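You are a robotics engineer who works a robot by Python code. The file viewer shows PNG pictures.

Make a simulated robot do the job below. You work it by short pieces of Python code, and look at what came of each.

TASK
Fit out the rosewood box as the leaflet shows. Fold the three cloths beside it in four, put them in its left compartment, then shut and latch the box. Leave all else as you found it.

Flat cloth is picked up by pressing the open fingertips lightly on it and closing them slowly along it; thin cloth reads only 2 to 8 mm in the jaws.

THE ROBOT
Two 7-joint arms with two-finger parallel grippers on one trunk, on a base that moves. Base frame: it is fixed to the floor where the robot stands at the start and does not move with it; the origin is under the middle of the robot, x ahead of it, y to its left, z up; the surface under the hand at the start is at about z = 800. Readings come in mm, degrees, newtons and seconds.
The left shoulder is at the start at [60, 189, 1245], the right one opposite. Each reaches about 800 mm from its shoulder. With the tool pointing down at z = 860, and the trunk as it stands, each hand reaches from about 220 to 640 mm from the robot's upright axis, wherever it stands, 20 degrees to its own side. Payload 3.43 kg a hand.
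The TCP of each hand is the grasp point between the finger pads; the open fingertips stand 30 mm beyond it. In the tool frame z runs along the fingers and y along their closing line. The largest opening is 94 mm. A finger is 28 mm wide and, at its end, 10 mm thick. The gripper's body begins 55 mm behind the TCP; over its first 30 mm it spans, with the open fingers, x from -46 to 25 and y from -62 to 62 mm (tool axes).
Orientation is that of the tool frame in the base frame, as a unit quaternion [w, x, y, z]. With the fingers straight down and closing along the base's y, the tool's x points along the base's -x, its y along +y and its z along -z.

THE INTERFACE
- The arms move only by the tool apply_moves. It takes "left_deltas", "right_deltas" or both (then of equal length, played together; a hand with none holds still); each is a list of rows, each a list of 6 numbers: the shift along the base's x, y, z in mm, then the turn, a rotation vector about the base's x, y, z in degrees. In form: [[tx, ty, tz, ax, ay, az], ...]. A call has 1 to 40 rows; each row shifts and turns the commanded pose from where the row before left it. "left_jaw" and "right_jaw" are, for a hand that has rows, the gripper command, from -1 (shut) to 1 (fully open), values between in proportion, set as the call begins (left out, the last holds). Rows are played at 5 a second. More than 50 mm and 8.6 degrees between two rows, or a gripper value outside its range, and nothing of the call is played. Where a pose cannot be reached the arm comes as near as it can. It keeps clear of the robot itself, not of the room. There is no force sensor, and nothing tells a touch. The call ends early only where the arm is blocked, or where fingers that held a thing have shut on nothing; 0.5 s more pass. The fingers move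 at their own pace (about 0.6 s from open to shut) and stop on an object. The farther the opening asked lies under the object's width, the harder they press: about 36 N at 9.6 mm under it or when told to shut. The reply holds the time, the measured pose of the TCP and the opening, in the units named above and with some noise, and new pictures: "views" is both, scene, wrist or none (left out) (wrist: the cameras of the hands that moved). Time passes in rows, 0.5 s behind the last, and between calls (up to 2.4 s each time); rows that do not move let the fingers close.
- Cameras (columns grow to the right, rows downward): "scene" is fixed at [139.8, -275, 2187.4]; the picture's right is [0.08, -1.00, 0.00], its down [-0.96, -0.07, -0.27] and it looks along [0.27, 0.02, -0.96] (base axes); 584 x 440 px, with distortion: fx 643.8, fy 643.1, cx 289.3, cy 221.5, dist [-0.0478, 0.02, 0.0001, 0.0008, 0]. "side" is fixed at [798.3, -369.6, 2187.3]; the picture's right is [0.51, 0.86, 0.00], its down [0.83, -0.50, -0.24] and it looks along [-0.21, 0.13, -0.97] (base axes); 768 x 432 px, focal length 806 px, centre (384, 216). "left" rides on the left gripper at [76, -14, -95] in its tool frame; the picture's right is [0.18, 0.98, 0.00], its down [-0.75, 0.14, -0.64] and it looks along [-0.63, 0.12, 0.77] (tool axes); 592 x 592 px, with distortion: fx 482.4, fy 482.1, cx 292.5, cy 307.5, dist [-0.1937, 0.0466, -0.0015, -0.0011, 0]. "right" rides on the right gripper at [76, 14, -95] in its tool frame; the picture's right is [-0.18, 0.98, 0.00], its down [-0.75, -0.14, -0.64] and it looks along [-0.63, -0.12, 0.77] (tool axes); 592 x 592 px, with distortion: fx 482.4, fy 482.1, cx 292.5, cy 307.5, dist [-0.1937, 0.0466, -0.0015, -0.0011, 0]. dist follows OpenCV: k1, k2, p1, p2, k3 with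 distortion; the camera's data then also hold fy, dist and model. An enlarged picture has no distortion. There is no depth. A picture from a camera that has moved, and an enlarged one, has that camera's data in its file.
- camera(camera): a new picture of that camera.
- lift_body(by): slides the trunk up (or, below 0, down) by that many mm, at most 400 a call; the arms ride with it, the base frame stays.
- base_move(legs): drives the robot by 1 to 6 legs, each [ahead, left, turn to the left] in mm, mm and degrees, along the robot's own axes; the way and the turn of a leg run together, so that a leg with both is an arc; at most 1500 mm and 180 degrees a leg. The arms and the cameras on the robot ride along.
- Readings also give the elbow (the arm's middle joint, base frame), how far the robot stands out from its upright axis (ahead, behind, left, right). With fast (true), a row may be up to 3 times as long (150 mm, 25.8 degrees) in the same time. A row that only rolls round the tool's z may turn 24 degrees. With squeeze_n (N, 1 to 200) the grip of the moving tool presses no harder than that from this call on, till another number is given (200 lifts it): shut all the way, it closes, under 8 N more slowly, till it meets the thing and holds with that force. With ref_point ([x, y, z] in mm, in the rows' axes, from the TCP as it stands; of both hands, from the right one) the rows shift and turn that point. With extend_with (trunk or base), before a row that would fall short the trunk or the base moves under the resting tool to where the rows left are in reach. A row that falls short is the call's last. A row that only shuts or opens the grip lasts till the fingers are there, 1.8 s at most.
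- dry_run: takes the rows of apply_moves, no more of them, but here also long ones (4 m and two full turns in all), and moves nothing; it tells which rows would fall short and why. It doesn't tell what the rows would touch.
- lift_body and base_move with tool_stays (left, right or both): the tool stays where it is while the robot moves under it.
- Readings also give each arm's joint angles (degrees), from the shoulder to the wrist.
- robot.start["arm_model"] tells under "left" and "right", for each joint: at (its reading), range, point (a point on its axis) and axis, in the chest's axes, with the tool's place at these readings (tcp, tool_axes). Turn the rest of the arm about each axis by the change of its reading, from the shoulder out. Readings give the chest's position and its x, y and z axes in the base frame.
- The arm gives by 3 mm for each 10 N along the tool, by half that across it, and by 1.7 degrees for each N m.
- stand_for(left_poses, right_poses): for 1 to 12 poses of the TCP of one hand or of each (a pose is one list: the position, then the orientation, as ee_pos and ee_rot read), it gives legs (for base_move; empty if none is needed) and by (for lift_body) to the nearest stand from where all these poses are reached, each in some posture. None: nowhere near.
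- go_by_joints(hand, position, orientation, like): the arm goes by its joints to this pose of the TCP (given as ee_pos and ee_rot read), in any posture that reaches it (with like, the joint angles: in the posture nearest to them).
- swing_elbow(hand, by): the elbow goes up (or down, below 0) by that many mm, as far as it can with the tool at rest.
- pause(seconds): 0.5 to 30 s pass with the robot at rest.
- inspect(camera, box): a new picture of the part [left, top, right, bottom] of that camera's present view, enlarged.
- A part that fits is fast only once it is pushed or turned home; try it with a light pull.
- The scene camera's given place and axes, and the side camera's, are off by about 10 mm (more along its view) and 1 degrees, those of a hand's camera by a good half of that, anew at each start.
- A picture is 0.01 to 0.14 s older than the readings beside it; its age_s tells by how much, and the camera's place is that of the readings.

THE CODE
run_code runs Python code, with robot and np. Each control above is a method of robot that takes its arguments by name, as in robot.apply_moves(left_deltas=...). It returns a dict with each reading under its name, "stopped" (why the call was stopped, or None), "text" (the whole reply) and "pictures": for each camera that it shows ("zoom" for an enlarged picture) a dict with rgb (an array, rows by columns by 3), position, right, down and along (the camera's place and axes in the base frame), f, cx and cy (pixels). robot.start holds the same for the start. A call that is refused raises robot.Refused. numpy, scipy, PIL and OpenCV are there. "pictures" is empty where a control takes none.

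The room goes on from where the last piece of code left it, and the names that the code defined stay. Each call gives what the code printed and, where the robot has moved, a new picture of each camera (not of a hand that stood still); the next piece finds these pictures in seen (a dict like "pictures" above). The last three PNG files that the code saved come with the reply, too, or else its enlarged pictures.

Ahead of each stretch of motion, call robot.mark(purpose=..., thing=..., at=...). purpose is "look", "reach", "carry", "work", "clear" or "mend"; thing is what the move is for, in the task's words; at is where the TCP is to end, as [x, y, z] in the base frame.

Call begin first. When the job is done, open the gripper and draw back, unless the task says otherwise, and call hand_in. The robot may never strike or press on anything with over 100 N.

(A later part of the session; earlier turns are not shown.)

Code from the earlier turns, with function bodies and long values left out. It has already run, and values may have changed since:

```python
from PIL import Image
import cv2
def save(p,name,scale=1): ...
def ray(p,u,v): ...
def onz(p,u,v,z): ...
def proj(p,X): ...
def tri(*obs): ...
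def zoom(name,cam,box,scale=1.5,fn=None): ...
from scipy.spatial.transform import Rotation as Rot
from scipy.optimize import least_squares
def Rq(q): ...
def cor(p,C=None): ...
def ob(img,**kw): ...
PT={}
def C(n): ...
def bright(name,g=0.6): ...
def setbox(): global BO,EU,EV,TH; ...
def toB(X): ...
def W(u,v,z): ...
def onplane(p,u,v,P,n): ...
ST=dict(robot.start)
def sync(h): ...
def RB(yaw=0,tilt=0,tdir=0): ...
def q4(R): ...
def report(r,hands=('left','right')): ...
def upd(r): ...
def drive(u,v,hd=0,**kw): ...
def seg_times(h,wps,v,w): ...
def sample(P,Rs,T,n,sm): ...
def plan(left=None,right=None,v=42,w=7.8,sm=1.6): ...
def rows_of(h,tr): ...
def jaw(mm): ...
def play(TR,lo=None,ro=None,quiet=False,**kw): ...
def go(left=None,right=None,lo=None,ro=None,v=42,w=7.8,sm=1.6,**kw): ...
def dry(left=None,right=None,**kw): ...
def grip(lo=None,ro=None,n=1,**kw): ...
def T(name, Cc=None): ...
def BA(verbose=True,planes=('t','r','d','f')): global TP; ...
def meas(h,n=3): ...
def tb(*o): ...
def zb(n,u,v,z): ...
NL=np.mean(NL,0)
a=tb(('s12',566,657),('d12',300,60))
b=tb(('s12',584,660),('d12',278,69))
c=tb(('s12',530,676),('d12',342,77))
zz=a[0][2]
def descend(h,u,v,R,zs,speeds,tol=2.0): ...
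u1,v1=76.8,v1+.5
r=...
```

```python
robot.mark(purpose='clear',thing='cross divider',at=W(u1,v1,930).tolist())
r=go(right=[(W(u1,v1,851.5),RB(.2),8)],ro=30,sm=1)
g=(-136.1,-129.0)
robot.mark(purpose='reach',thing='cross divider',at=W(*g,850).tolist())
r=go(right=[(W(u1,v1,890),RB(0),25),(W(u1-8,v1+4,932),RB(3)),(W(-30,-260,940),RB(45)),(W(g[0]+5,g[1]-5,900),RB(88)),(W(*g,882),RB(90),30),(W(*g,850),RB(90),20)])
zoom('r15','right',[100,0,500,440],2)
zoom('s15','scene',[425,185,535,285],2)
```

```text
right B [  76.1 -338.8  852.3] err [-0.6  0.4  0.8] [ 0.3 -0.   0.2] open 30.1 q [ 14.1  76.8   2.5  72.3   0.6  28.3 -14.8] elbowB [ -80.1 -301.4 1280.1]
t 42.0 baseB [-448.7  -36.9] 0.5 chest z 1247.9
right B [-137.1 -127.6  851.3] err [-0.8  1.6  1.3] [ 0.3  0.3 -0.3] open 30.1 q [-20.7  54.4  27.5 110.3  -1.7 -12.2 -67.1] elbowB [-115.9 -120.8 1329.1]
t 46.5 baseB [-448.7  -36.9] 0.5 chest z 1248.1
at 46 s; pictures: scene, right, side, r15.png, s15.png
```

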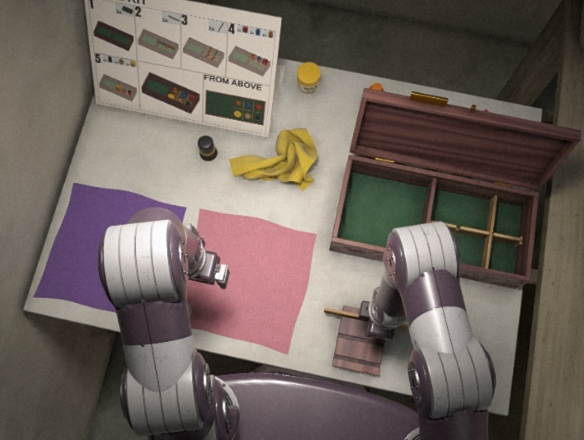

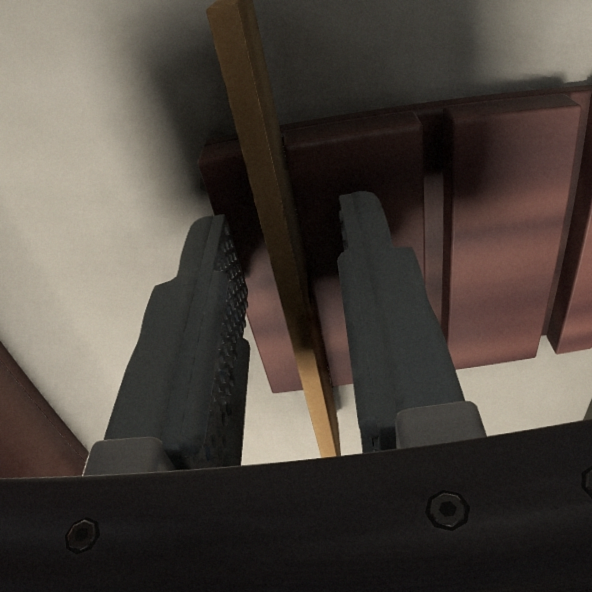

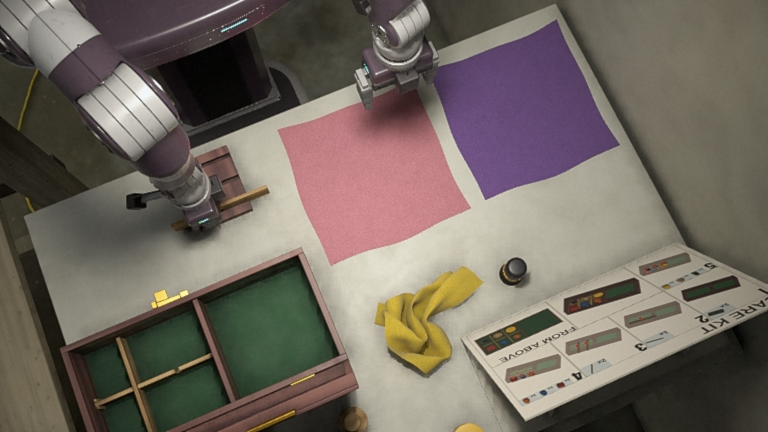

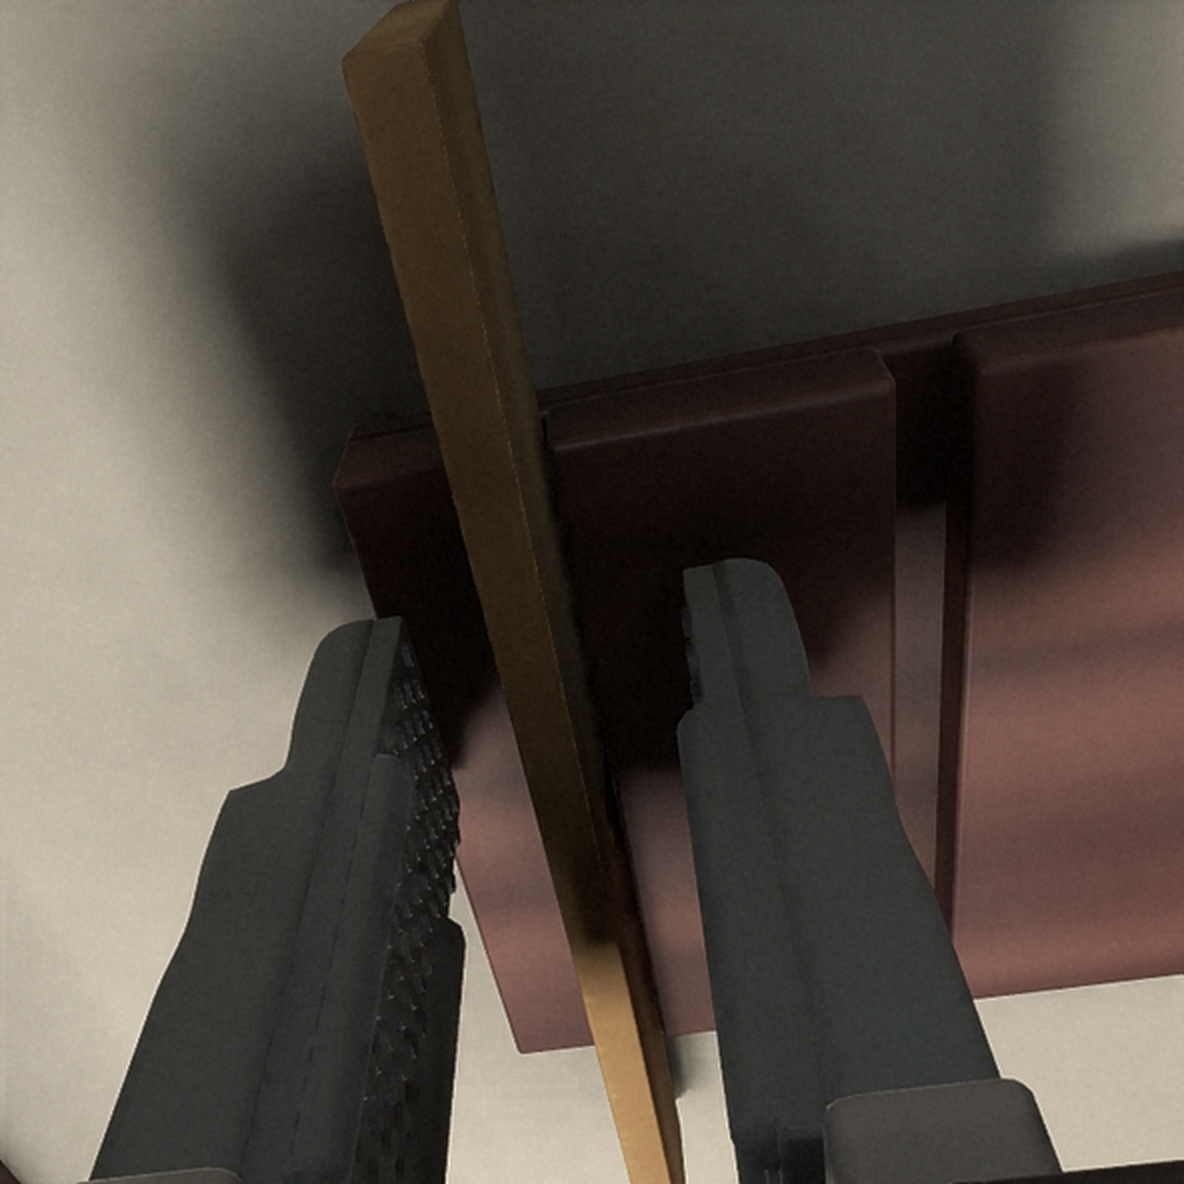

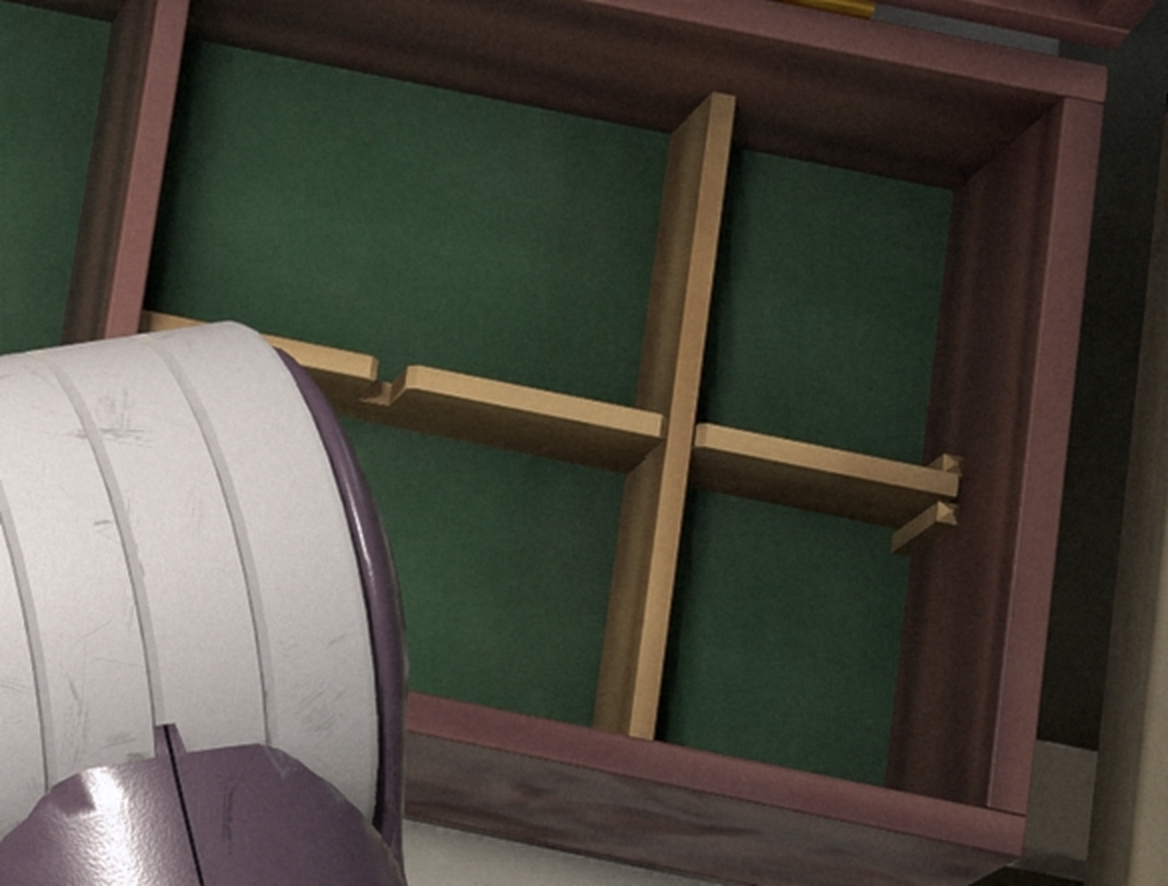

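```python
e=[onplane(T('r15'),*uv,[0,0,10.5],np.array([0,0,1.])) for uv in ((342,58),(426,42))]; print(e)
r=grip(ro=0,n=3)
u2,v2=76.8+(e[0][0]+e[1][0])/2-66.05,NL[1]-.8
Rw=[(W(*g,872),RB(90),15),(W(g[0]+2,g[1],905),RB(88),28),(W(-80,-180,950),RB(55)),(W(20,-250,955),RB(10)),(W(u2,v2,946),RB(0.2),25),(W(u2,v2,933),RB(0.2),12)]
d=dry(right=Rw)
if 'every row' in d['text']:
    robot.mark(purpose='carry',thing='cross divider',at=W(u2,v2,850).tolist())
    r=go(right=Rw)
    zoom('r16','right',[0,0,592,592],2)
    zoom('s16','scene',[420,165,540,300],2)
    zoom('d16','side',[100,305,260,432],1.5); bright('d16',.7)
```

```text
[array([66.8, -3.4, 10.5]), array([66.7,  2.6, 10.5])]
right B [-136.6 -127.9  851.1] err [-0.3  1.2  1.1] [ 0.3  0.2 -0.3] open 5.1 q [-20.7  54.5  27.4 110.2  -1.6 -12.  -67.3] elbowB [-115.6 -121.8 1328.9]
t 47.4 baseB [-448.7  -36.9] 0.5 chest z 1248.1
every row is in reach
right B [  77.2 -266.9  934. ] err [-0.3  0.4  1. ] [ 0.3 -0.1  0.2] open 5.1 q [ 5.5 63.8  0.4 86.1  0.6 29.6 -6. ] elbowB [ -88.5 -253.  1357.9]
t 51.9 baseB [-448.7  -36.9] 0.5 chest z 1250.0
at 52 s; pictures: scene, right, side, r16.png, s16.png, d16.png
```

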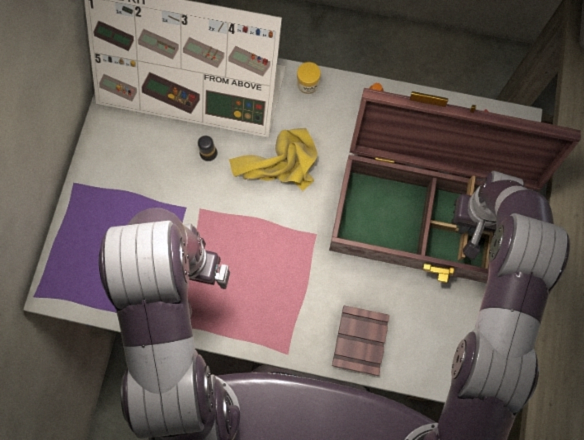

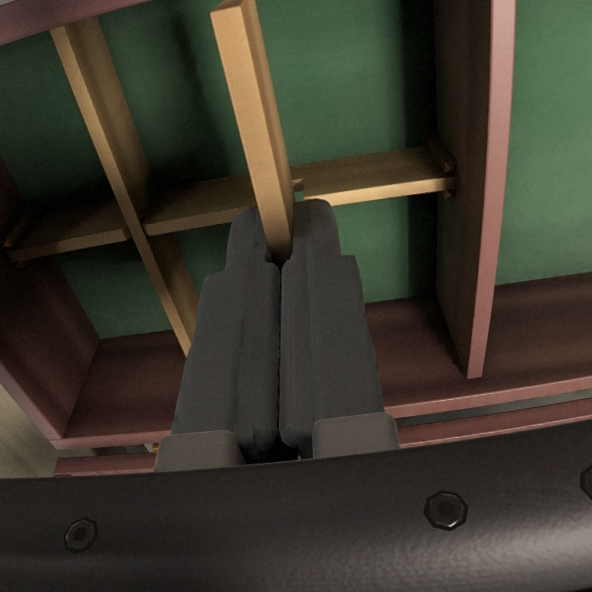

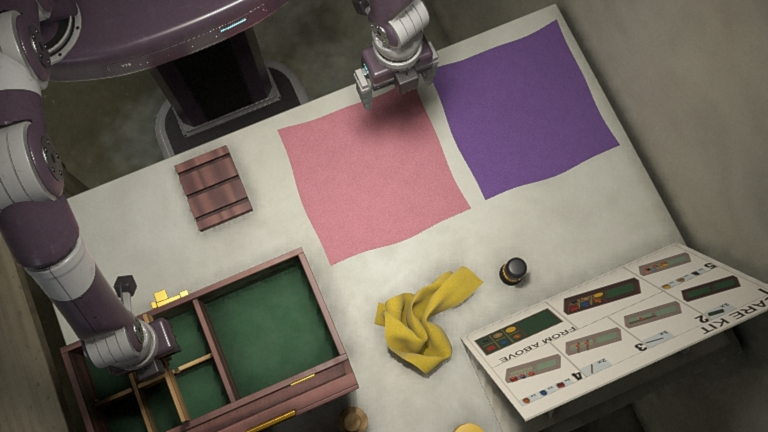

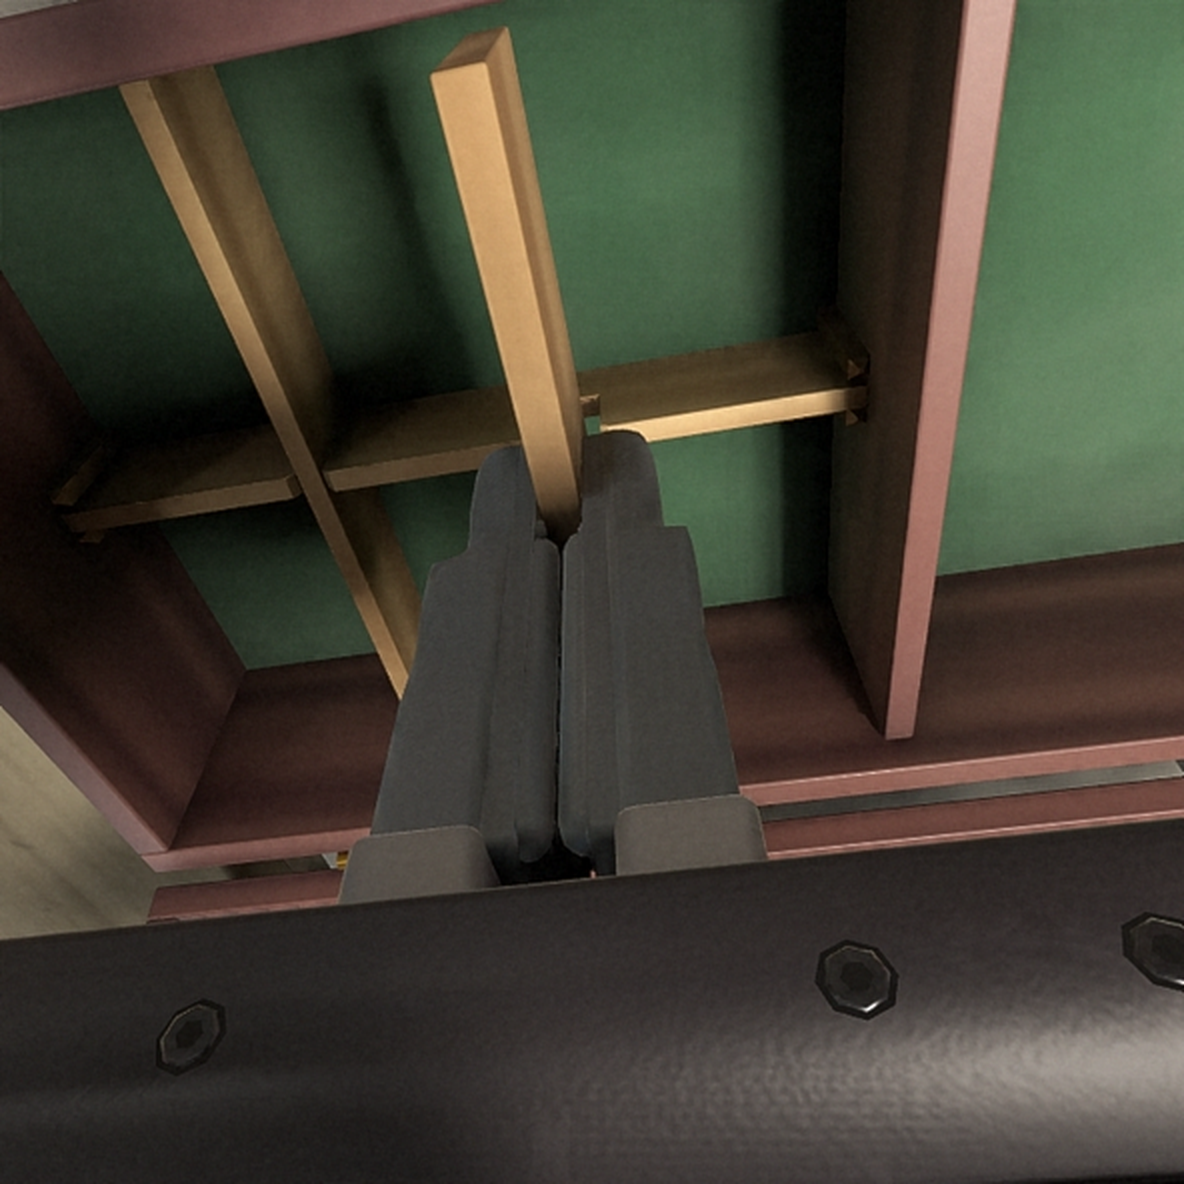

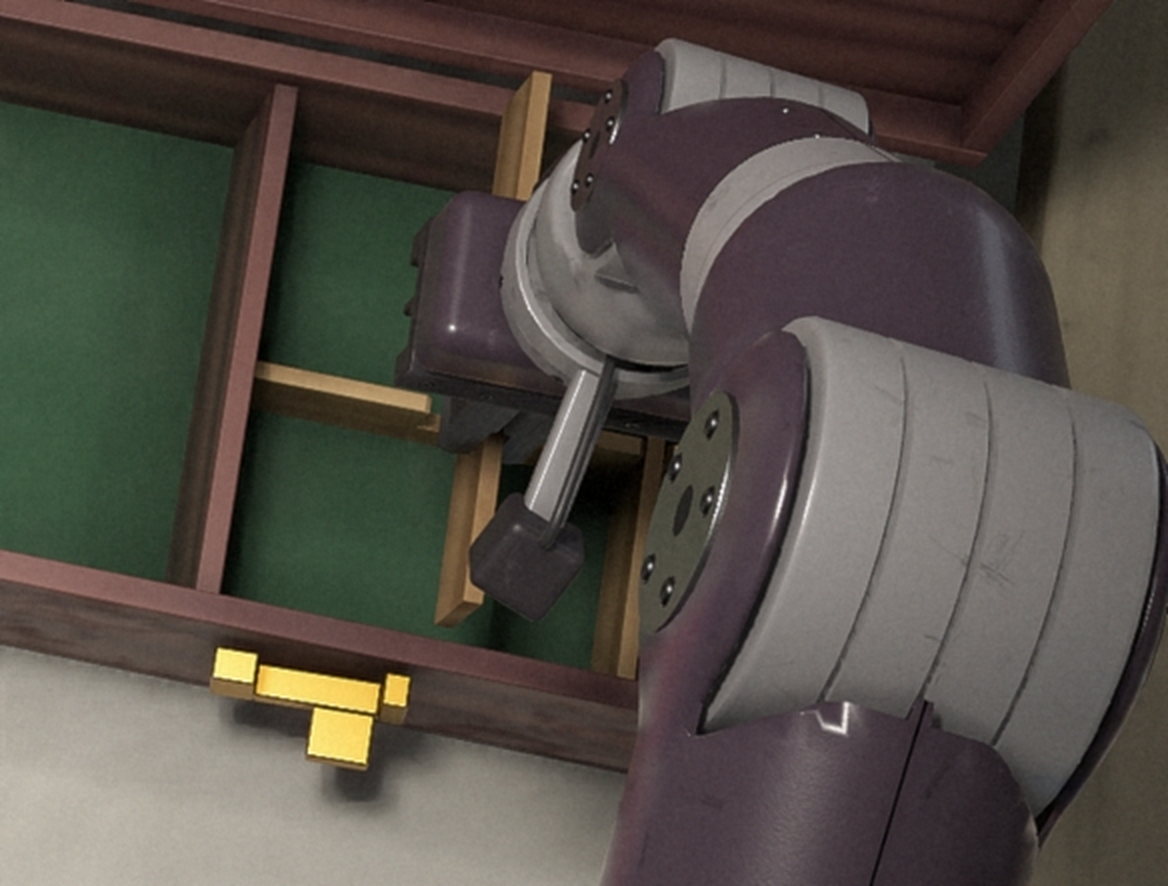

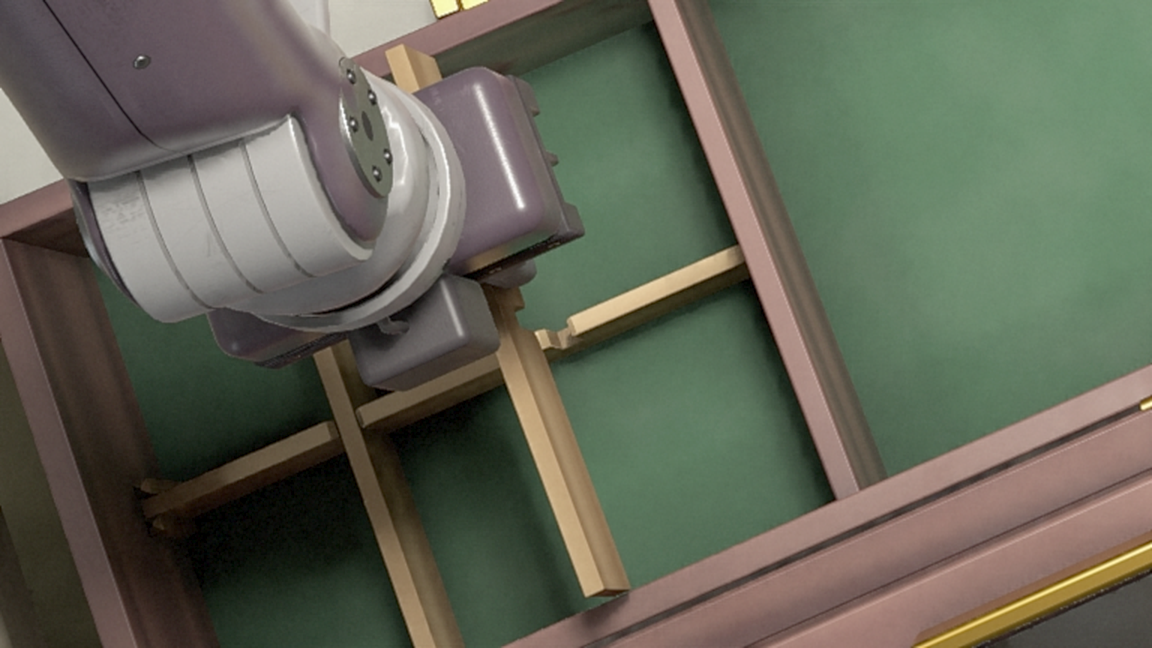

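```python
print(tb(('s16',463,600),('d16',403,43)),tb(('s16',481,603),('d16',384,51)),tb(('s16',435,622),('d16',433,58)))
print(tb(('s16',533,71),('d16',604,588)),tb(('s16',551,74),('d16',585,596)),tb(('s16',502,112),('d16',629,588)))
print('back wall',zb('d16',630,590,883.5),zb('s16',500,116,883.5),'front',zb('d16',440,57,883.5),zb('s16',435,634,883.5))
print('hand: rim',[zb('r16',*uv,883.5) for uv in ((120,86),(505,0))],'end bottom',[zb('r16',*uv,889) for uv in ((470,33),(508,27))])
```

```text
(array([  11.8, -263.3,  924.7]), [0.0, 0.0]) (array([  12. , -269.1,  925.1]), [0.3, 0.3]) (array([  12.2, -263.1,  891.7]), [0.1, 0.1])
(array([ 189.8, -261.9,  924.2]), [0.0, 0.0]) (array([ 189.8, -267.7,  924.8]), [0.1, 0.1]) (array([ 189.1, -262.5,  886.9]), [0.4, 0.4])
back wall [ 189.5 -263.6  883.5] [ 189.  -262.4  883.5] front [  10.8 -262.9  883.5] [  10.5 -265.3  883.5]
hand: rim [array([   8.5, -320.6,  883.5]), array([   8.3, -264.1,  883.5])] end bottom [array([  10.7, -269.1,  889. ]), array([  10.9, -264. ,  889. ])]
at 52 s; pictures: none, as the robot has not moved
```

```python
u2-=1.2; v2-=.8; R2=RB(-.2)
r=go(right=[(W(u2,v2,931),R2,4),(W(u2,v2,922),R2,6)])
if r['right_ee_pos'][2]-922<2.3 and descend('right',u2,v2,R2,[874,860],[14,7],2.5):
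    r=go(right=[(W(u2,v2,852),R2,6),(W(u2,v2,844.5),R2,4)])
zoom('d17','side',[120,345,216,399],1.3); bright('d17',.7)
zoom('s_black','scene',[185,128,233,166],1.5); zoom('d_black','side',[482,252,546,290],1.3)
```

```text
right B [  76.4 -267.6  922.8] err [0.1 0.4 0.8] [ 0.2 -0.   0. ] open 5.1 q [ 5.6 65.2  0.8 85.2  0.5 28.7 -5.7] elbowB [ -85.5 -253.8 1350. ]
t 53.1 baseB [-448.7  -36.9] 0.5 chest z 1250.0
right B [  75.9 -268.1  875. ] err [-0.4  0.   1. ] [ 0.2 -0.   0. ] open 5.1 q [ 5.6 72.2  1.9 79.7  0.6 26.1 -5.8] elbowB [ -76.2 -254.5 1308.9]
t 54.6 baseB [-448.7  -36.9] 0.5 chest z 1250.0
right B [  76.1 -267.7  861. ] err [-0.2  0.3  1. ] [ 0.3 -0.   0. ] open 5.1 q [ 5.6 74.4  2.1 77.9  0.6 25.5 -5.8] elbowB [ -73.9 -255.3 1295.9]
t 55.7 baseB [-448.7  -36.9] 0.5 chest z 1250.0
right B [  76.2 -267.7  851.2] err [-0.1  0.3  6.7] [ 0.1 -0.   0. ] open 5.1 q [ 5.6 76.6  2.  75.7  0.3 25.8 -5.5] elbowB [ -72.  -254.9 1285. ]
t 57.0 baseB [-448.7  -36.9] 0.5 chest z 1250.0
at 57 s; pictures: scene, right, side, d17.png, s_black.png, d_black.png
```

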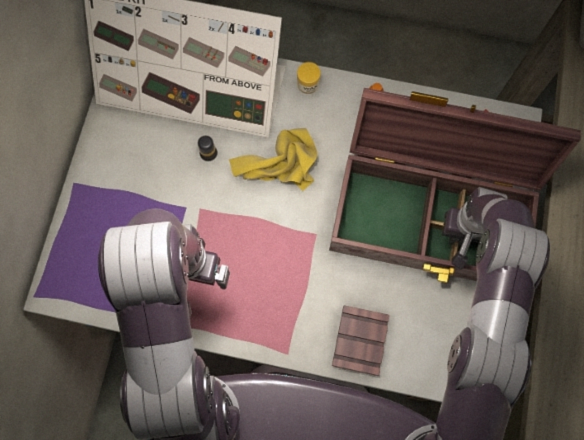

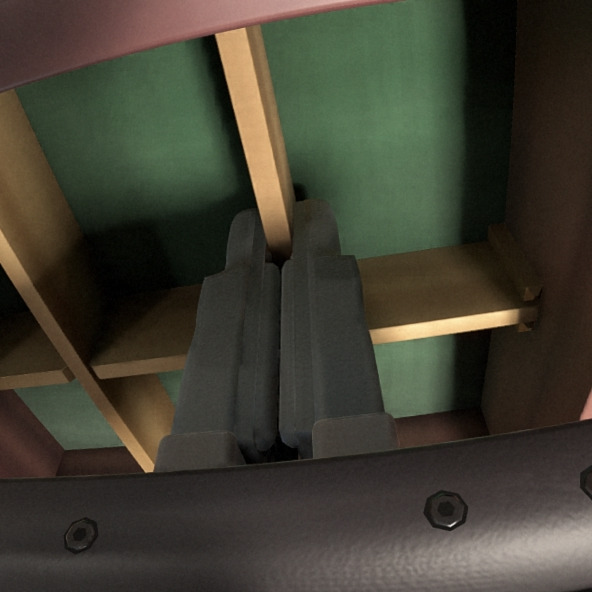

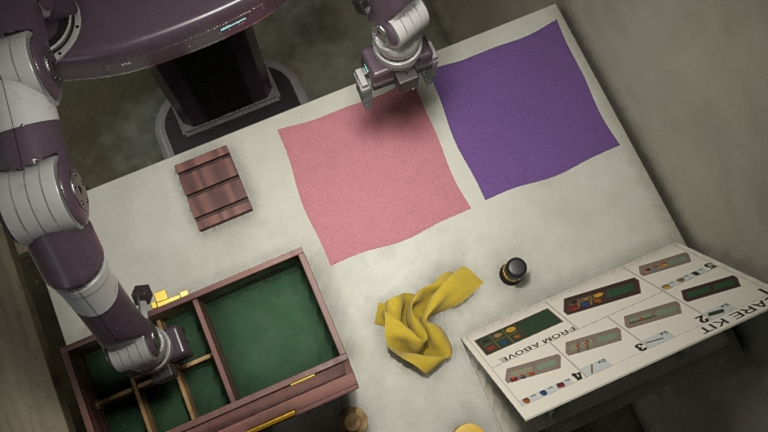

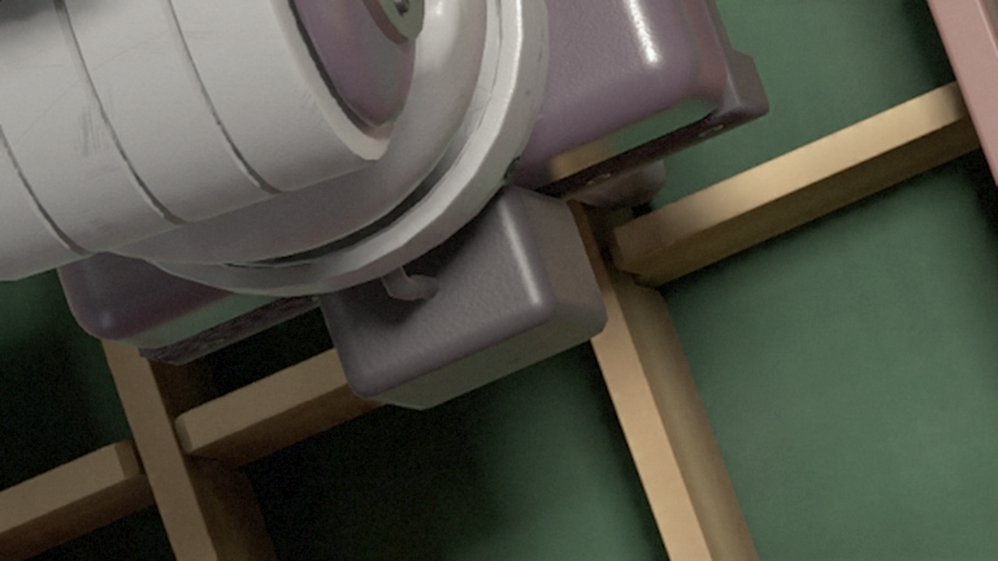

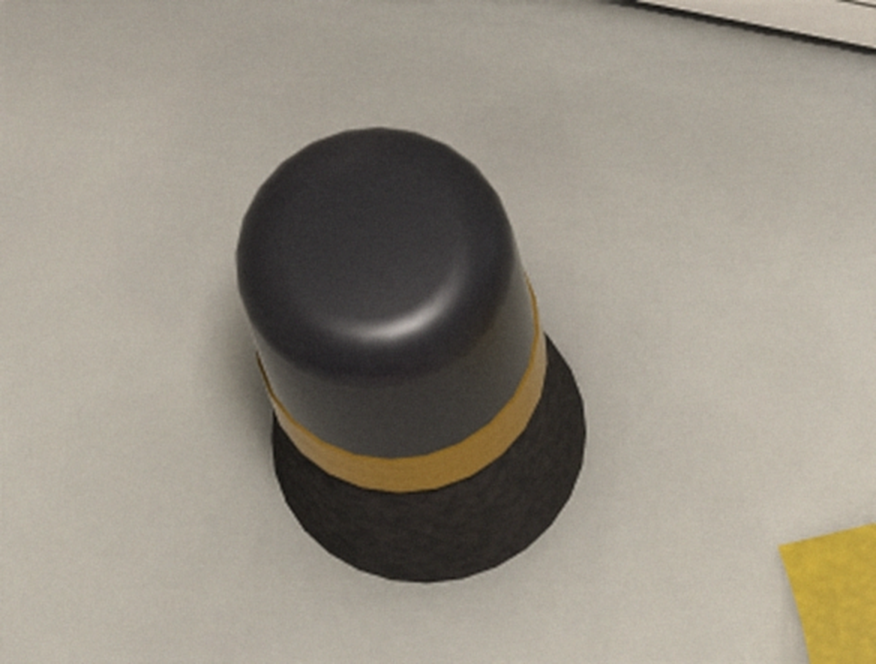

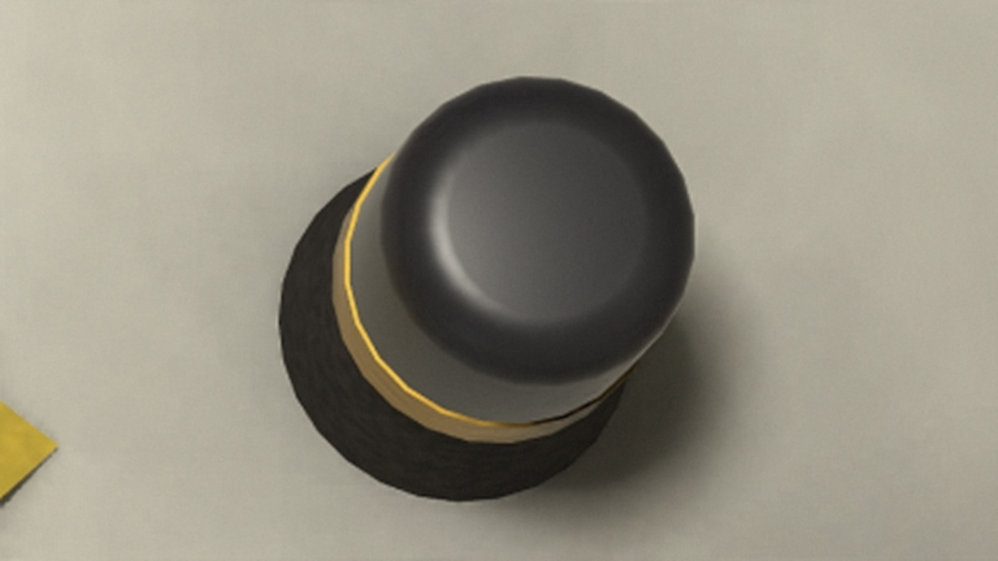

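```python
p=zoom('s_plan','scene',[195,70,275,130],1.5)
Hm=cv2.getPerspectiveTransform(np.float32([[120,221],[771,348],[746,610],[114,486]]),np.float32([[20,20],[20+417*2.5,20],[20+417*2.5,20+198.6*2.5],[20,20+198.6*2.5]]))
Image.fromarray(cv2.warpPerspective(p['rgb'],Hm,(1085,540),flags=cv2.INTER_CUBIC)).save('plan.png')
zoom('s_wax','scene',[285,55,395,115],2)
zoom('d_tan','side',[240,385,400,432],1.5); bright('d_tan',.7)
print('black foot',zb('s_black',429,432,800),np.linalg.norm(zb('s_black',273,438,800)-zb('s_black',586,426,800)),'top',tb(('s_black',370,232),('d_black',545,218)),np.linalg.norm(zb('s_black',236,262,858)-zb('s_black',515,250,858)))
print({n:toB(PT[n]) for n in ('lidTLb','lidTLf','h1','laL','laR')})
```

```text
black foot [170.2 318.6 800. ] 41.75919835451583 top (array([170. , 318. , 868.1]), [0.0, 0.0]) 35.83725298790852
{'lidTLb': array([ 258.3,   -0. , 1080.5]), 'lidTLf': array([ 236.7,    0.6, 1083.2]), 'h1': array([200.9, -58.2, 887.4]), 'laL': array([ -30.2, -236.2,  855.9]), 'laR': array([ -30.3, -255.1,  858.9])}
at 57 s; pictures: plan.png, s_wax.png, d_tan.png
```

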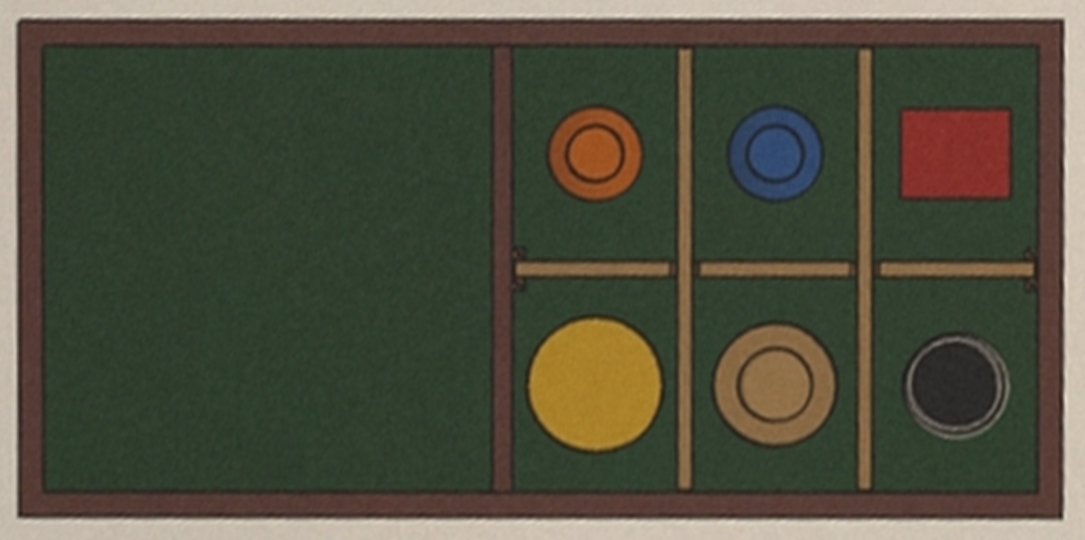

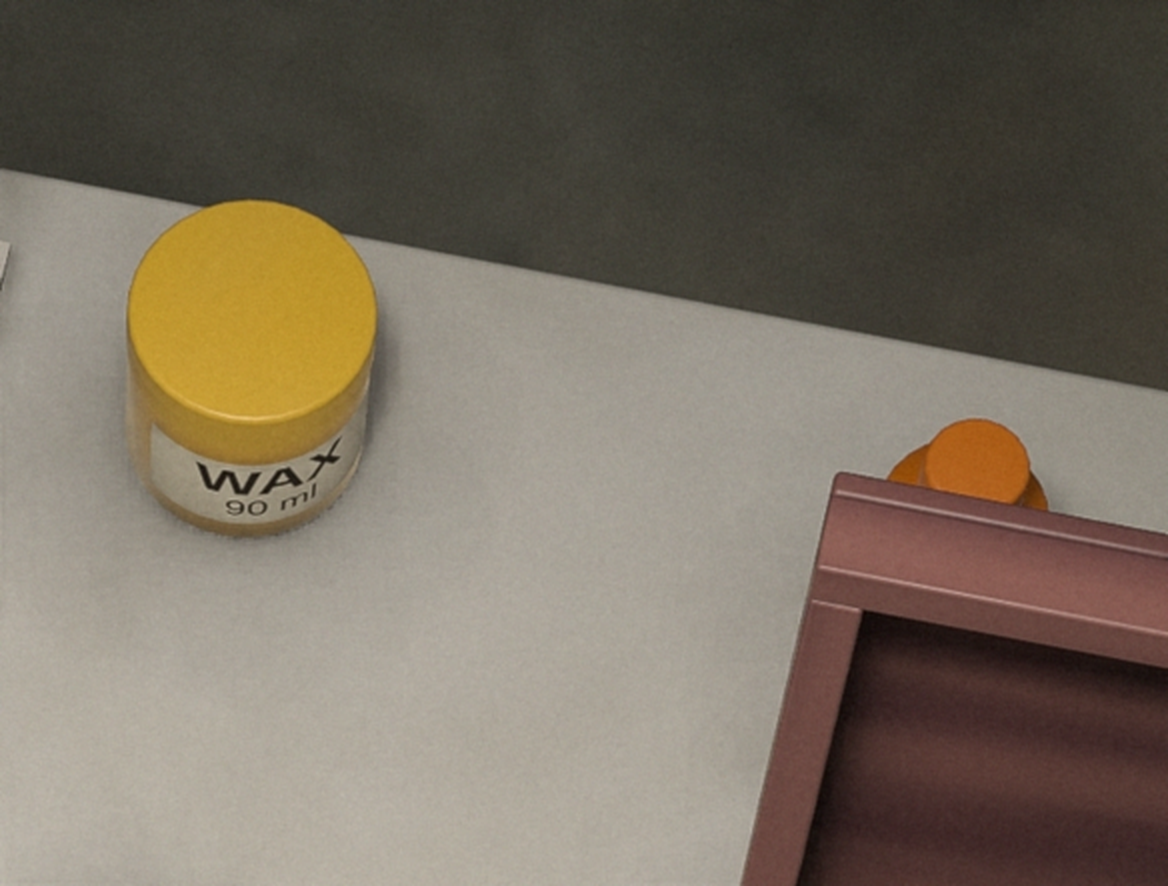

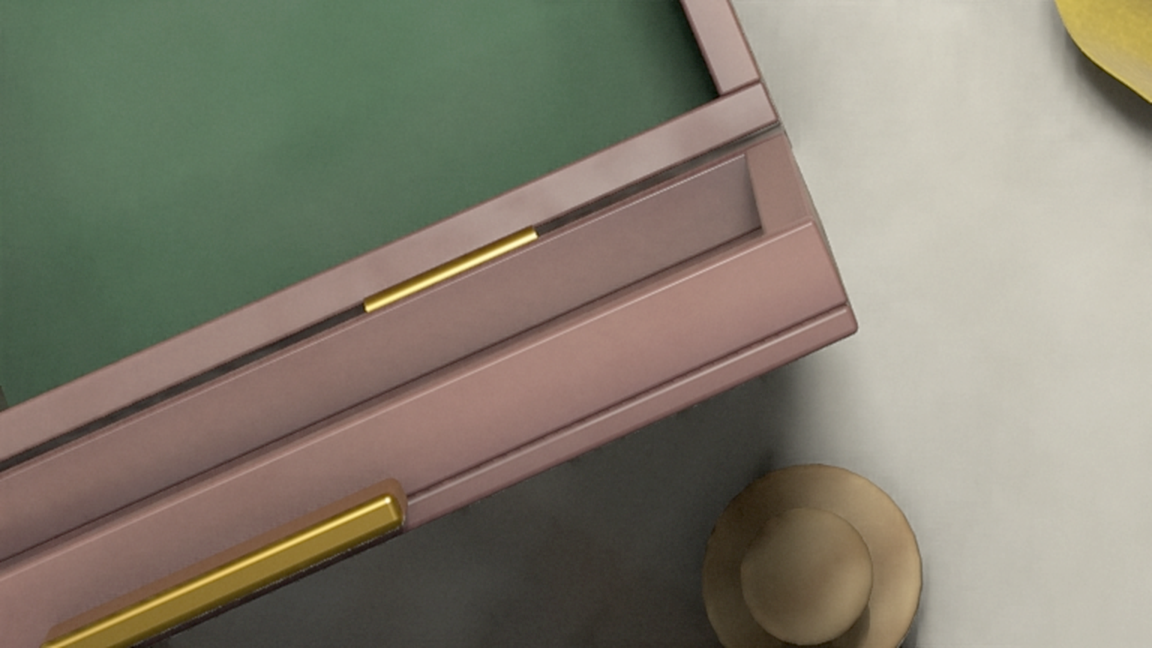

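```python
print('wax foot',zb('s_wax',243,536,800))
for z in (855,860,865,870): print(z,zb('s_wax',252,308,z),np.linalg.norm(zb('s_wax',128,310,z)-zb('s_wax',377,306,z)),'orange',zb('s_wax',977,465,z),'tan',zb('d_tan',807,576,z),'red',zb('s_lid',694,321,z))
print('tab',tb(('s_lid',341,246),('d_tan',392,497)),tb(('s_lid',343,238),('d_tan',402,520)))
print('leaflet',tb(('s_left',477,386),('d_left',648,328)),zb('d_left',864,610,1050),tb(('S',281.5,16),('d_left',864,610)),tb(('S',96,104),('D',681,242)))
AM=robot.start['arm_model']
def chain(h,q):
    m=AM[h]; pts=[np.array(p) for p in m['point']]+[np.array(m['tcp'])]; ax=[np.array(a)/np.linalg.norm(a) for a in m['axis']]
    Rt=Rot.from_matrix(np.array(m['tool_axes']).T)
    for i in range(7):
        Ri=Rot.from_rotvec(ax[i]*np.radians(q[i]-m['at'][i]))
        for j in range(i+1,8): pts[j]=pts[i]+Ri.apply(pts[j]-pts[i])
        for j in range(i+1,7): ax[j]=Ri.apply(ax[j])
        Rt=Ri*Rt
    return np.array(pts),Rt
def chestpose(stand):
    u,v,hd,z=stand; return W(u,v,z),Rot.from_euler('z',TH+hd,degrees=True)
def FK(h,q,stand):
    P,R=chain(h,q); c,Rc=chestpose(stand); return Rc.apply(P)+c,Rc*R
def curstand():
    c=toB(ST['chest position']); return (c[0],c[1],ST['robot x, y, heading'][2]-TH,c[2])
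P,R=FK('right',ST['right_joint angles'],curstand()); print(toB(P[-1]),toB(ST['right_ee_pos']),toB(P[3]),toB(ST['right_elbow']))
def IK(h,pos,R,stand,q3=0,q0=None):
    rg=np.array(AM[h]['range']); q0=np.array(ST[h+'_joint angles'] if q0 is None else q0,float)
    def f(x):
        q=np.insert(x,2,q3); P,Rr=FK(h,q,stand); return np.concatenate([P[-1]-pos,np.degrees((Rr*R.inv()).as_rotvec())*3])
    lo,hi=np.delete(rg[:,0],2),np.delete(rg[:,1],2)
    s=least_squares(f,np.clip(np.delete(q0,2),lo+1,hi-1),bounds=(lo,hi),xtol=1e-4,ftol=1e-4)
    return np.insert(s.x,2,q3),np.linalg.norm(s.fun)
def hand_spheres(op):
    S_=[]
    for x in (-14,14):
        for y in (-45,-15,15,45):
            for z in (-67,-95): S_.append((x,y,z,15))
    for y in (-52,52): S_.append((0,y,-62,14))
    for y in (-8,8):
        for z in (-75,-100): S_.append((-36,y,z,14))
    for s in (-1,1):
        for x in (-9,9):
            S_+= [(x,s*(op/2+5),25,6),(x,s*(op/2+8),5,8),(x,s*(op/2+9),-15,9),(x,s*(op/2+9),-38,10)]
    return S_
def body(h,q,stand,op=60):
    P,R=FK(h,q,stand); out=[]
    for a,b,r,n in ((1,2,52,'up'),(2,3,50,'up'),(3,4,46,'fore'),(4,5,40,'fore')):
        for t in np.linspace(0,1,7): out.append((P[a]*(1-t)+P[b]*t,r,n))
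    for z in (-205,-180,-155,-135): out.append((P[-1]+R.apply([0,0,z]),43,'wrist'))
    sy=14 if h=='right' else -14
    for x,y,z,r in hand_spheres(op): out.append((P[-1]+R.apply([x,y,z]),r,'hand'))
    for x,y,z,r in ((84,sy,-105,24),(60,sy/2,-118,11)): out.append((P[-1]+R.apply([x,y,z]),r,'cam'))
    return out
def dbox(X,c,ax,half):
    d=np.abs((X-c)@ax.T)-half; return np.linalg.norm(np.maximum(d,0),axis=1)+np.minimum(d.max(1),0)
la=np.radians(9.9); lup=np.array([np.sin(la),0,np.cos(la)]); lbk=np.array([np.cos(la),0,-np.sin(la)]); LAX=np.array([lup,[0,1,0],lbk])
top=np.array([236.7,0,1083.2])
OBST={'lid':(top-lup*99+lbk*11+[0,-208.5,0],LAX,np.array([99,208.5,11])),
 'tab':(top+lup*10+lbk*14+[0,-120,0],LAX,np.array([10,36,4])),
 'pin':(top+lup*8+lbk*12+[0,-207,0],LAX,np.array([8,4,5])),
 'back':(np.array([194,-208.5,842]),np.eye(3),np.array([5,208.5,42])),
 'left':(np.array([99,-4.7,842]),np.eye(3),np.array([99,4.7,42])),
 'right':(np.array([99,-412.5,842]),np.eye(3),np.array([99,4.7,42])),
 'front':(np.array([5,-208.5,842]),np.eye(3),np.array([5,208.5,42]))}
def clear(h,q,stand,op=60,keys=None):
    B=body(h,q,stand,op); X=np.array([toB(b[0]) for b in B]); r=np.array([b[1] for b in B]); best=(1e9,)
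    for k,(c,ax,half) in OBST.items():
        if keys and k not in keys: continue
        d=dbox(X,c,ax,half)-r; i=d.argmin()
        if d[i]<best[0]: best=(round(float(d[i]),1),k,B[i][2])
    return best
print(clear('right',ST['right_joint angles'],curstand(),5))
```

```text
wax foot [367.1 123.1 800. ]
855 [393.4 128.2 855. ] 54.55437216288255 orange [389.1 -33.7 855. ] tan [291.7 -32.5 855. ] red [ 387.1 -286.8  855. ]
860 [390.6 127.8 860. ] 54.350266931610356 orange [386.3 -33.5 860. ] tan [291.8 -32.3 860. ] red [ 384.4 -285.6  860. ]
865 [387.9 127.4 865. ] 54.146161700338155 orange [383.6 -33.3 865. ] tan [291.9 -32.2 865. ] red [ 381.6 -284.5  865. ]
870 [385.1 127.  870. ] 53.9420564690659 orange [380.8 -33.1 870. ] tan [292. -32. 870.] red [ 378.9 -283.3  870. ]
tab (array([ 253.4,  -88.7, 1104.9]), [0.3, 0.3]) (array([ 257.8,  -88.9, 1103.4]), [0.5, 0.5])
leaflet (array([235.4, 190.6, 806.3]), [1.0, 1.0]) [ 388.   192.4 1050. ] (array([ 386.6,  189.2, 1070.8]), [0.1, 0.1]) (array([237.4, 616.7, 798.2]), [3.3, 3.3])
[  75.4 -264.8  851.9] [  76.2 -267.7  851.2] [ -72.7 -251.4 1285.3] [ -72.  -254.9 1285. ]
(46.7, 'front', 'hand')
at 57 s; pictures: none, as the robot has not moved
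```

```python
lf0=np.array([236,0,802.]);lf1=np.array([387,0,1071.]);lu=(lf1-lf0)/np.linalg.norm(lf1-lf0);lb=np.array([lu[2],0,-lu[0]])
OBST['leaflet']=((lf0+lf1)/2+[0,403,0],np.array([lu,[0,1,0],lb]),np.array([155,214,4]))
OBST['wall']=(np.array([0,730,1200]),np.eye(3),np.array([1500,100,1200]))
QR=[0,70,0,70,0,35,0]
def test(h,uvz,R,stand,q3=0,op=60,q0=None):
    q,e=IK(h,W(*uvz),R,stand,q3,q0 or QR); return (clear(h,q,stand,op) if e<2 else ('unreach',round(e))),np.round(q)
for su in (-230,-210,-195):
  for sz in (1200,1245,1300):
    st=(su,-80,0,sz)
    print(st,'red',test('right',(351,-285,865),RB(130),st,q0=[0,70,0,70,0,35,-130])[0],'red tilt',test('right',(351,-285,865),RB(130,8,180),st,q0=[0,70,0,70,0,35,-130])[0],
      'blue',test('right',(351,-187,855),RB(90),st,q0=[0,70,0,70,0,35,-90])[0],test('right',(351,-187,855),RB(90,8,180),st,q0=[0,70,0,70,0,35,-90])[0])
```

```text
(-230, -80, 0, 1200) red (22.9, 'lid', 'fore') red tilt ('unreach', 5) blue (5.2, 'pin', 'fore') ('unreach', 7)
(-230, -80, 0, 1245) red (24.1, 'lid', 'fore') red tilt ('unreach', 5) blue (5.9, 'pin', 'fore') ('unreach', 8)
(-230, -80, 0, 1300) red (22.5, 'lid', 'fore') red tilt ('unreach', 9) blue (0.7, 'pin', 'fore') ('unreach', 13)
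(-210, -80, 0, 1200) red (28.4, 'lid', 'fore') red tilt (38.6, 'lid', 'fore') blue (13.8, 'pin', 'fore') (19.7, 'pin', 'fore')
(-210, -80, 0, 1245) red (30.2, 'lid', 'fore') red tilt (39.7, 'lid', 'fore') blue (15.7, 'pin', 'fore') (19.4, 'pin', 'fore')
(-210, -80, 0, 1300) red (30.0, 'lid', 'fore') red tilt (35.2, 'lid', 'fore') blue (14.0, 'pin', 'fore') ('unreach', 4)
(-195, -80, 0, 1200) red (32.2, 'lid', 'fore') red tilt (45.3, 'lid', 'fore') blue (19.6, 'pin', 'fore') (29.1, 'pin', 'fore')
(-195, -80, 0, 1245) red (34.3, 'lid', 'fore') red tilt (47.3, 'lid', 'fore') blue (22.1, 'pin', 'fore') (30.5, 'pin', 'fore')
(-195, -80, 0, 1300) red (34.8, 'lid', 'fore') red tilt (45.6, 'lid', 'fore') blue (21.7, 'pin', 'fore') (25.4, 'pin', 'fore')
at 57 s; pictures: none, as the robot has not moved
```

```python
def onlid(n,u,v,off): return toB(onplane(C(n),u,v,W(*(top+lbk*off)),lbk[0]*EU+np.array([0,0,lbk[2]])))
print('pin',[onlid('s_lid',*uv,12) for uv in ((629,311),(646,312),(618,334),(637,337))],'tab',[onlid('s_lid',*uv,13) for uv in ((341,247),(512,277),(331,277),(502,309))])
def testL(uvz,R,stand,q0,op=60,q3=0): 
    c,q=test('left',uvz,R,stand,q3,op,q0); return c,q
for sv in (-100,-80,-60):
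    st=(-200,sv,0,1245); print(st)
    for t in (0,10,20): print(' orange',t,testL((381,-33,860),RB(90,t,-90),st,[-15,70,0,70,0,35,100]),testL((381,-33,860),RB(-90,t,-90),st,[-15,70,0,70,0,35,-70])[0])
    for yaw,t,td in ((45,20,-135),(45,30,-135),(60,30,-120),(-135,30,-135),(180,20,180)): print(' tan',yaw,t,td,testL((292,-32,868),RB(yaw,t,td),st,[-15,70,0,70,0,35,yaw if yaw<170 else -160],op=50))
    for t in (0,8): print(' wax',t,testL((394,128,866),RB(90,t,90),st,[0,70,0,70,0,35,90],op=75))
    print(' black',testL((170,318,865),RB(60),st,[30,60,10,80,0,35,30]),testL((170,318,865),RB(30),st,[30,60,10,80,0,35,30]))
    print(' red',test('right',(351,-285,865),RB(130),st,q0=[0,70,0,70,0,35,-130]),'blue',test('right',(351,-187,862),RB(90),st,q0=[0,70,0,70,0,35,-90]))
```

```text
pin [array([ 251.8, -204.8, 1100. ]), array([ 252. , -211.1, 1101.4]), array([ 249.2, -205. , 1084.9]), array([ 249.2, -212.4, 1085.3])] tab [array([ 253.5,  -89.2, 1103.8]), array([ 253.8, -156.8, 1105.5]), array([ 250.1,  -89.3, 1084.6]), array([ 250.2, -158.2, 1085.1])]
(-200, -100, 0, 1245)
 orange 0 ((36.8, 'lid', 'fore'), array([-13.,  87.,   0.,  48.,  -0.,  46., 103.])) (36.9, 'lid', 'fore')
 orange 10 ((39.2, 'lid', 'fore'), array([-10.,  86.,   0.,  51.,  15.,  43.,  89.])) (39.3, 'lid', 'fore')
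 orange 20 ((46.2, 'lid', 'fore'), array([-6., 86.,  0., 52., 29., 44., 74.])) (46.2, 'lid', 'fore')
 tan 45 20 -135 ((3.4, 'lid', 'cam'), array([-9., 79.,  0., 70., 22., 46., 36.]))
 tan 45 30 -135 (('unreach', 7), array([-6., 82.,  0., 64., 28., 55., 31.]))
 tan 60 30 -120 ((16.7, 'lid', 'hand'), array([-4., 81.,  0., 69., 36., 51., 36.]))
 tan -135 30 -135 (('unreach', 7), array([  -6.,   82.,    0.,   64.,   28.,   55., -149.]))
 tan 180 20 180 (('unreach', 6), array([ -14.,   82.,    0.,   61.,    6.,   55., -170.]))
 wax 0 ((18.1, 'leaflet', 'wrist'), array([ 4., 86.,  0., 49., -0., 46., 86.]))
 wax 8 ((44.0, 'leaflet', 'wrist'), array([  1.,  86.,   0.,  49., -11.,  46.,  97.]))
 black ((35.8, 'leaflet', 'hand'), array([ 36.,  68.,   0., 103.,  -1.,   9.,  24.])) ((44.1, 'leaflet', 'hand'), array([ 36.,  68.,   0., 102.,  -1.,   9.,  -6.]))
 red ((33.0, 'lid', 'fore'), array([  -0.,   78.,    0.,   70.,    0.,   33., -130.])) blue ((23.2, 'pin', 'fore'), array([-12.,  80.,   0.,  65.,   0.,  35., -79.]))
(-200, -80, 0, 1245)
 orange 0 ((34.2, 'lid', 'fore'), array([-15.,  88.,   0.,  44.,  -0.,  48., 105.])) (34.3, 'lid', 'fore')
 orange 10 ((38.0, 'lid', 'fore'), array([-12.,  87.,   0.,  49.,  14.,  43.,  91.])) (38.0, 'lid', 'fore')
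 orange 20 ((46.5, 'lid', 'fore'), array([-8., 87.,  0., 51., 29., 44., 76.])) (46.6, 'lid', 'fore')
 tan 45 20 -135 ((3.4, 'lid', 'cam'), array([-11.,  79.,   0.,  69.,  23.,  46.,  38.]))
 tan 45 30 -135 (('unreach', 7), array([-8., 83.,  0., 63., 29., 55., 32.]))
 tan 60 30 -120 ((16.7, 'lid', 'hand'), array([-6., 81.,  0., 68., 37., 50., 38.]))
 tan -135 30 -135 (('unreach', 7), array([  -8.,   83.,    0.,   63.,   29.,   55., -148.]))
 tan 180 20 180 (('unreach', 8), array([ -16.,   82.,    0.,   60.,    6.,   55., -169.]))
 wax 0 ((18.1, 'leaflet', 'wrist'), array([ 2., 85.,  0., 49., -0., 45., 88.]))
 wax 8 ((44.0, 'leaflet', 'wrist'), array([ -1.,  86.,   0.,  49., -11.,  46.,  99.]))
 black ((35.8, 'leaflet', 'hand'), array([ 34.,  68.,   0., 105.,  -1.,   7.,  27.])) ((44.1, 'leaflet', 'hand'), array([ 34.,  68.,   0., 105.,  -1.,   7.,  -3.]))
 red ((32.9, 'lid', 'fore'), array([   2.,   78.,    0.,   70.,    0.,   33., -132.])) blue ((24.7, 'pin', 'fore'), array([ -9.,  79.,   0.,  67.,   0.,  34., -81.]))
(-200, -60, 0, 1245)
 orange 0 ((31.0, 'lid', 'fore'), array([-17.,  90.,   0.,  40.,  -0.,  50., 107.])) (31.0, 'lid', 'fore')
 orange 10 ((36.5, 'lid', 'fore'), array([-14.,  88.,   0.,  46.,  14.,  45.,  94.])) (36.5, 'lid', 'fore')
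 orange 20 ((46.6, 'lid', 'fore'), array([-10.,  88.,   0.,  49.,  29.,  44.,  79.])) (46.7, 'lid', 'fore')
 tan 45 20 -135 ((3.4, 'lid', 'cam'), array([-13.,  80.,   0.,  67.,  23.,  47.,  40.]))
 tan 45 30 -135 (('unreach', 7), array([-10.,  83.,   0.,  62.,  30.,  55.,  34.]))
 tan 60 30 -120 ((16.7, 'lid', 'hand'), array([-9., 82.,  0., 67., 37., 50., 40.]))
 tan -135 30 -135 (('unreach', 7), array([ -10.,   83.,    0.,   62.,   30.,   55., -146.]))
 tan 180 20 180 (('unreach', 10), array([ -18.,   82.,    0.,   59.,    7.,   55., -167.]))
 wax 0 ((18.1, 'leaflet', 'wrist'), array([-0., 85.,  0., 50., -0., 45., 90.]))
 wax 8 ((44.0, 'leaflet', 'wrist'), array([ -3.,  86.,   0.,  49., -11.,  46., 101.]))
 black ((35.8, 'leaflet', 'hand'), array([ 31.,  67.,   0., 108.,  -1.,   5.,  30.])) ((44.1, 'leaflet', 'hand'), array([ 31.,  67.,   0., 108.,  -1.,   5.,   0.]))
 red ((32.7, 'lid', 'fore'), array([   4.,   78.,    0.,   69.,    0.,   33., -134.])) blue ((25.9, 'pin', 'fore'), array([ -7.,  79.,   0.,  68.,   0.,  33., -83.]))
at 57 s; pictures: none, as the robot has not moved
```

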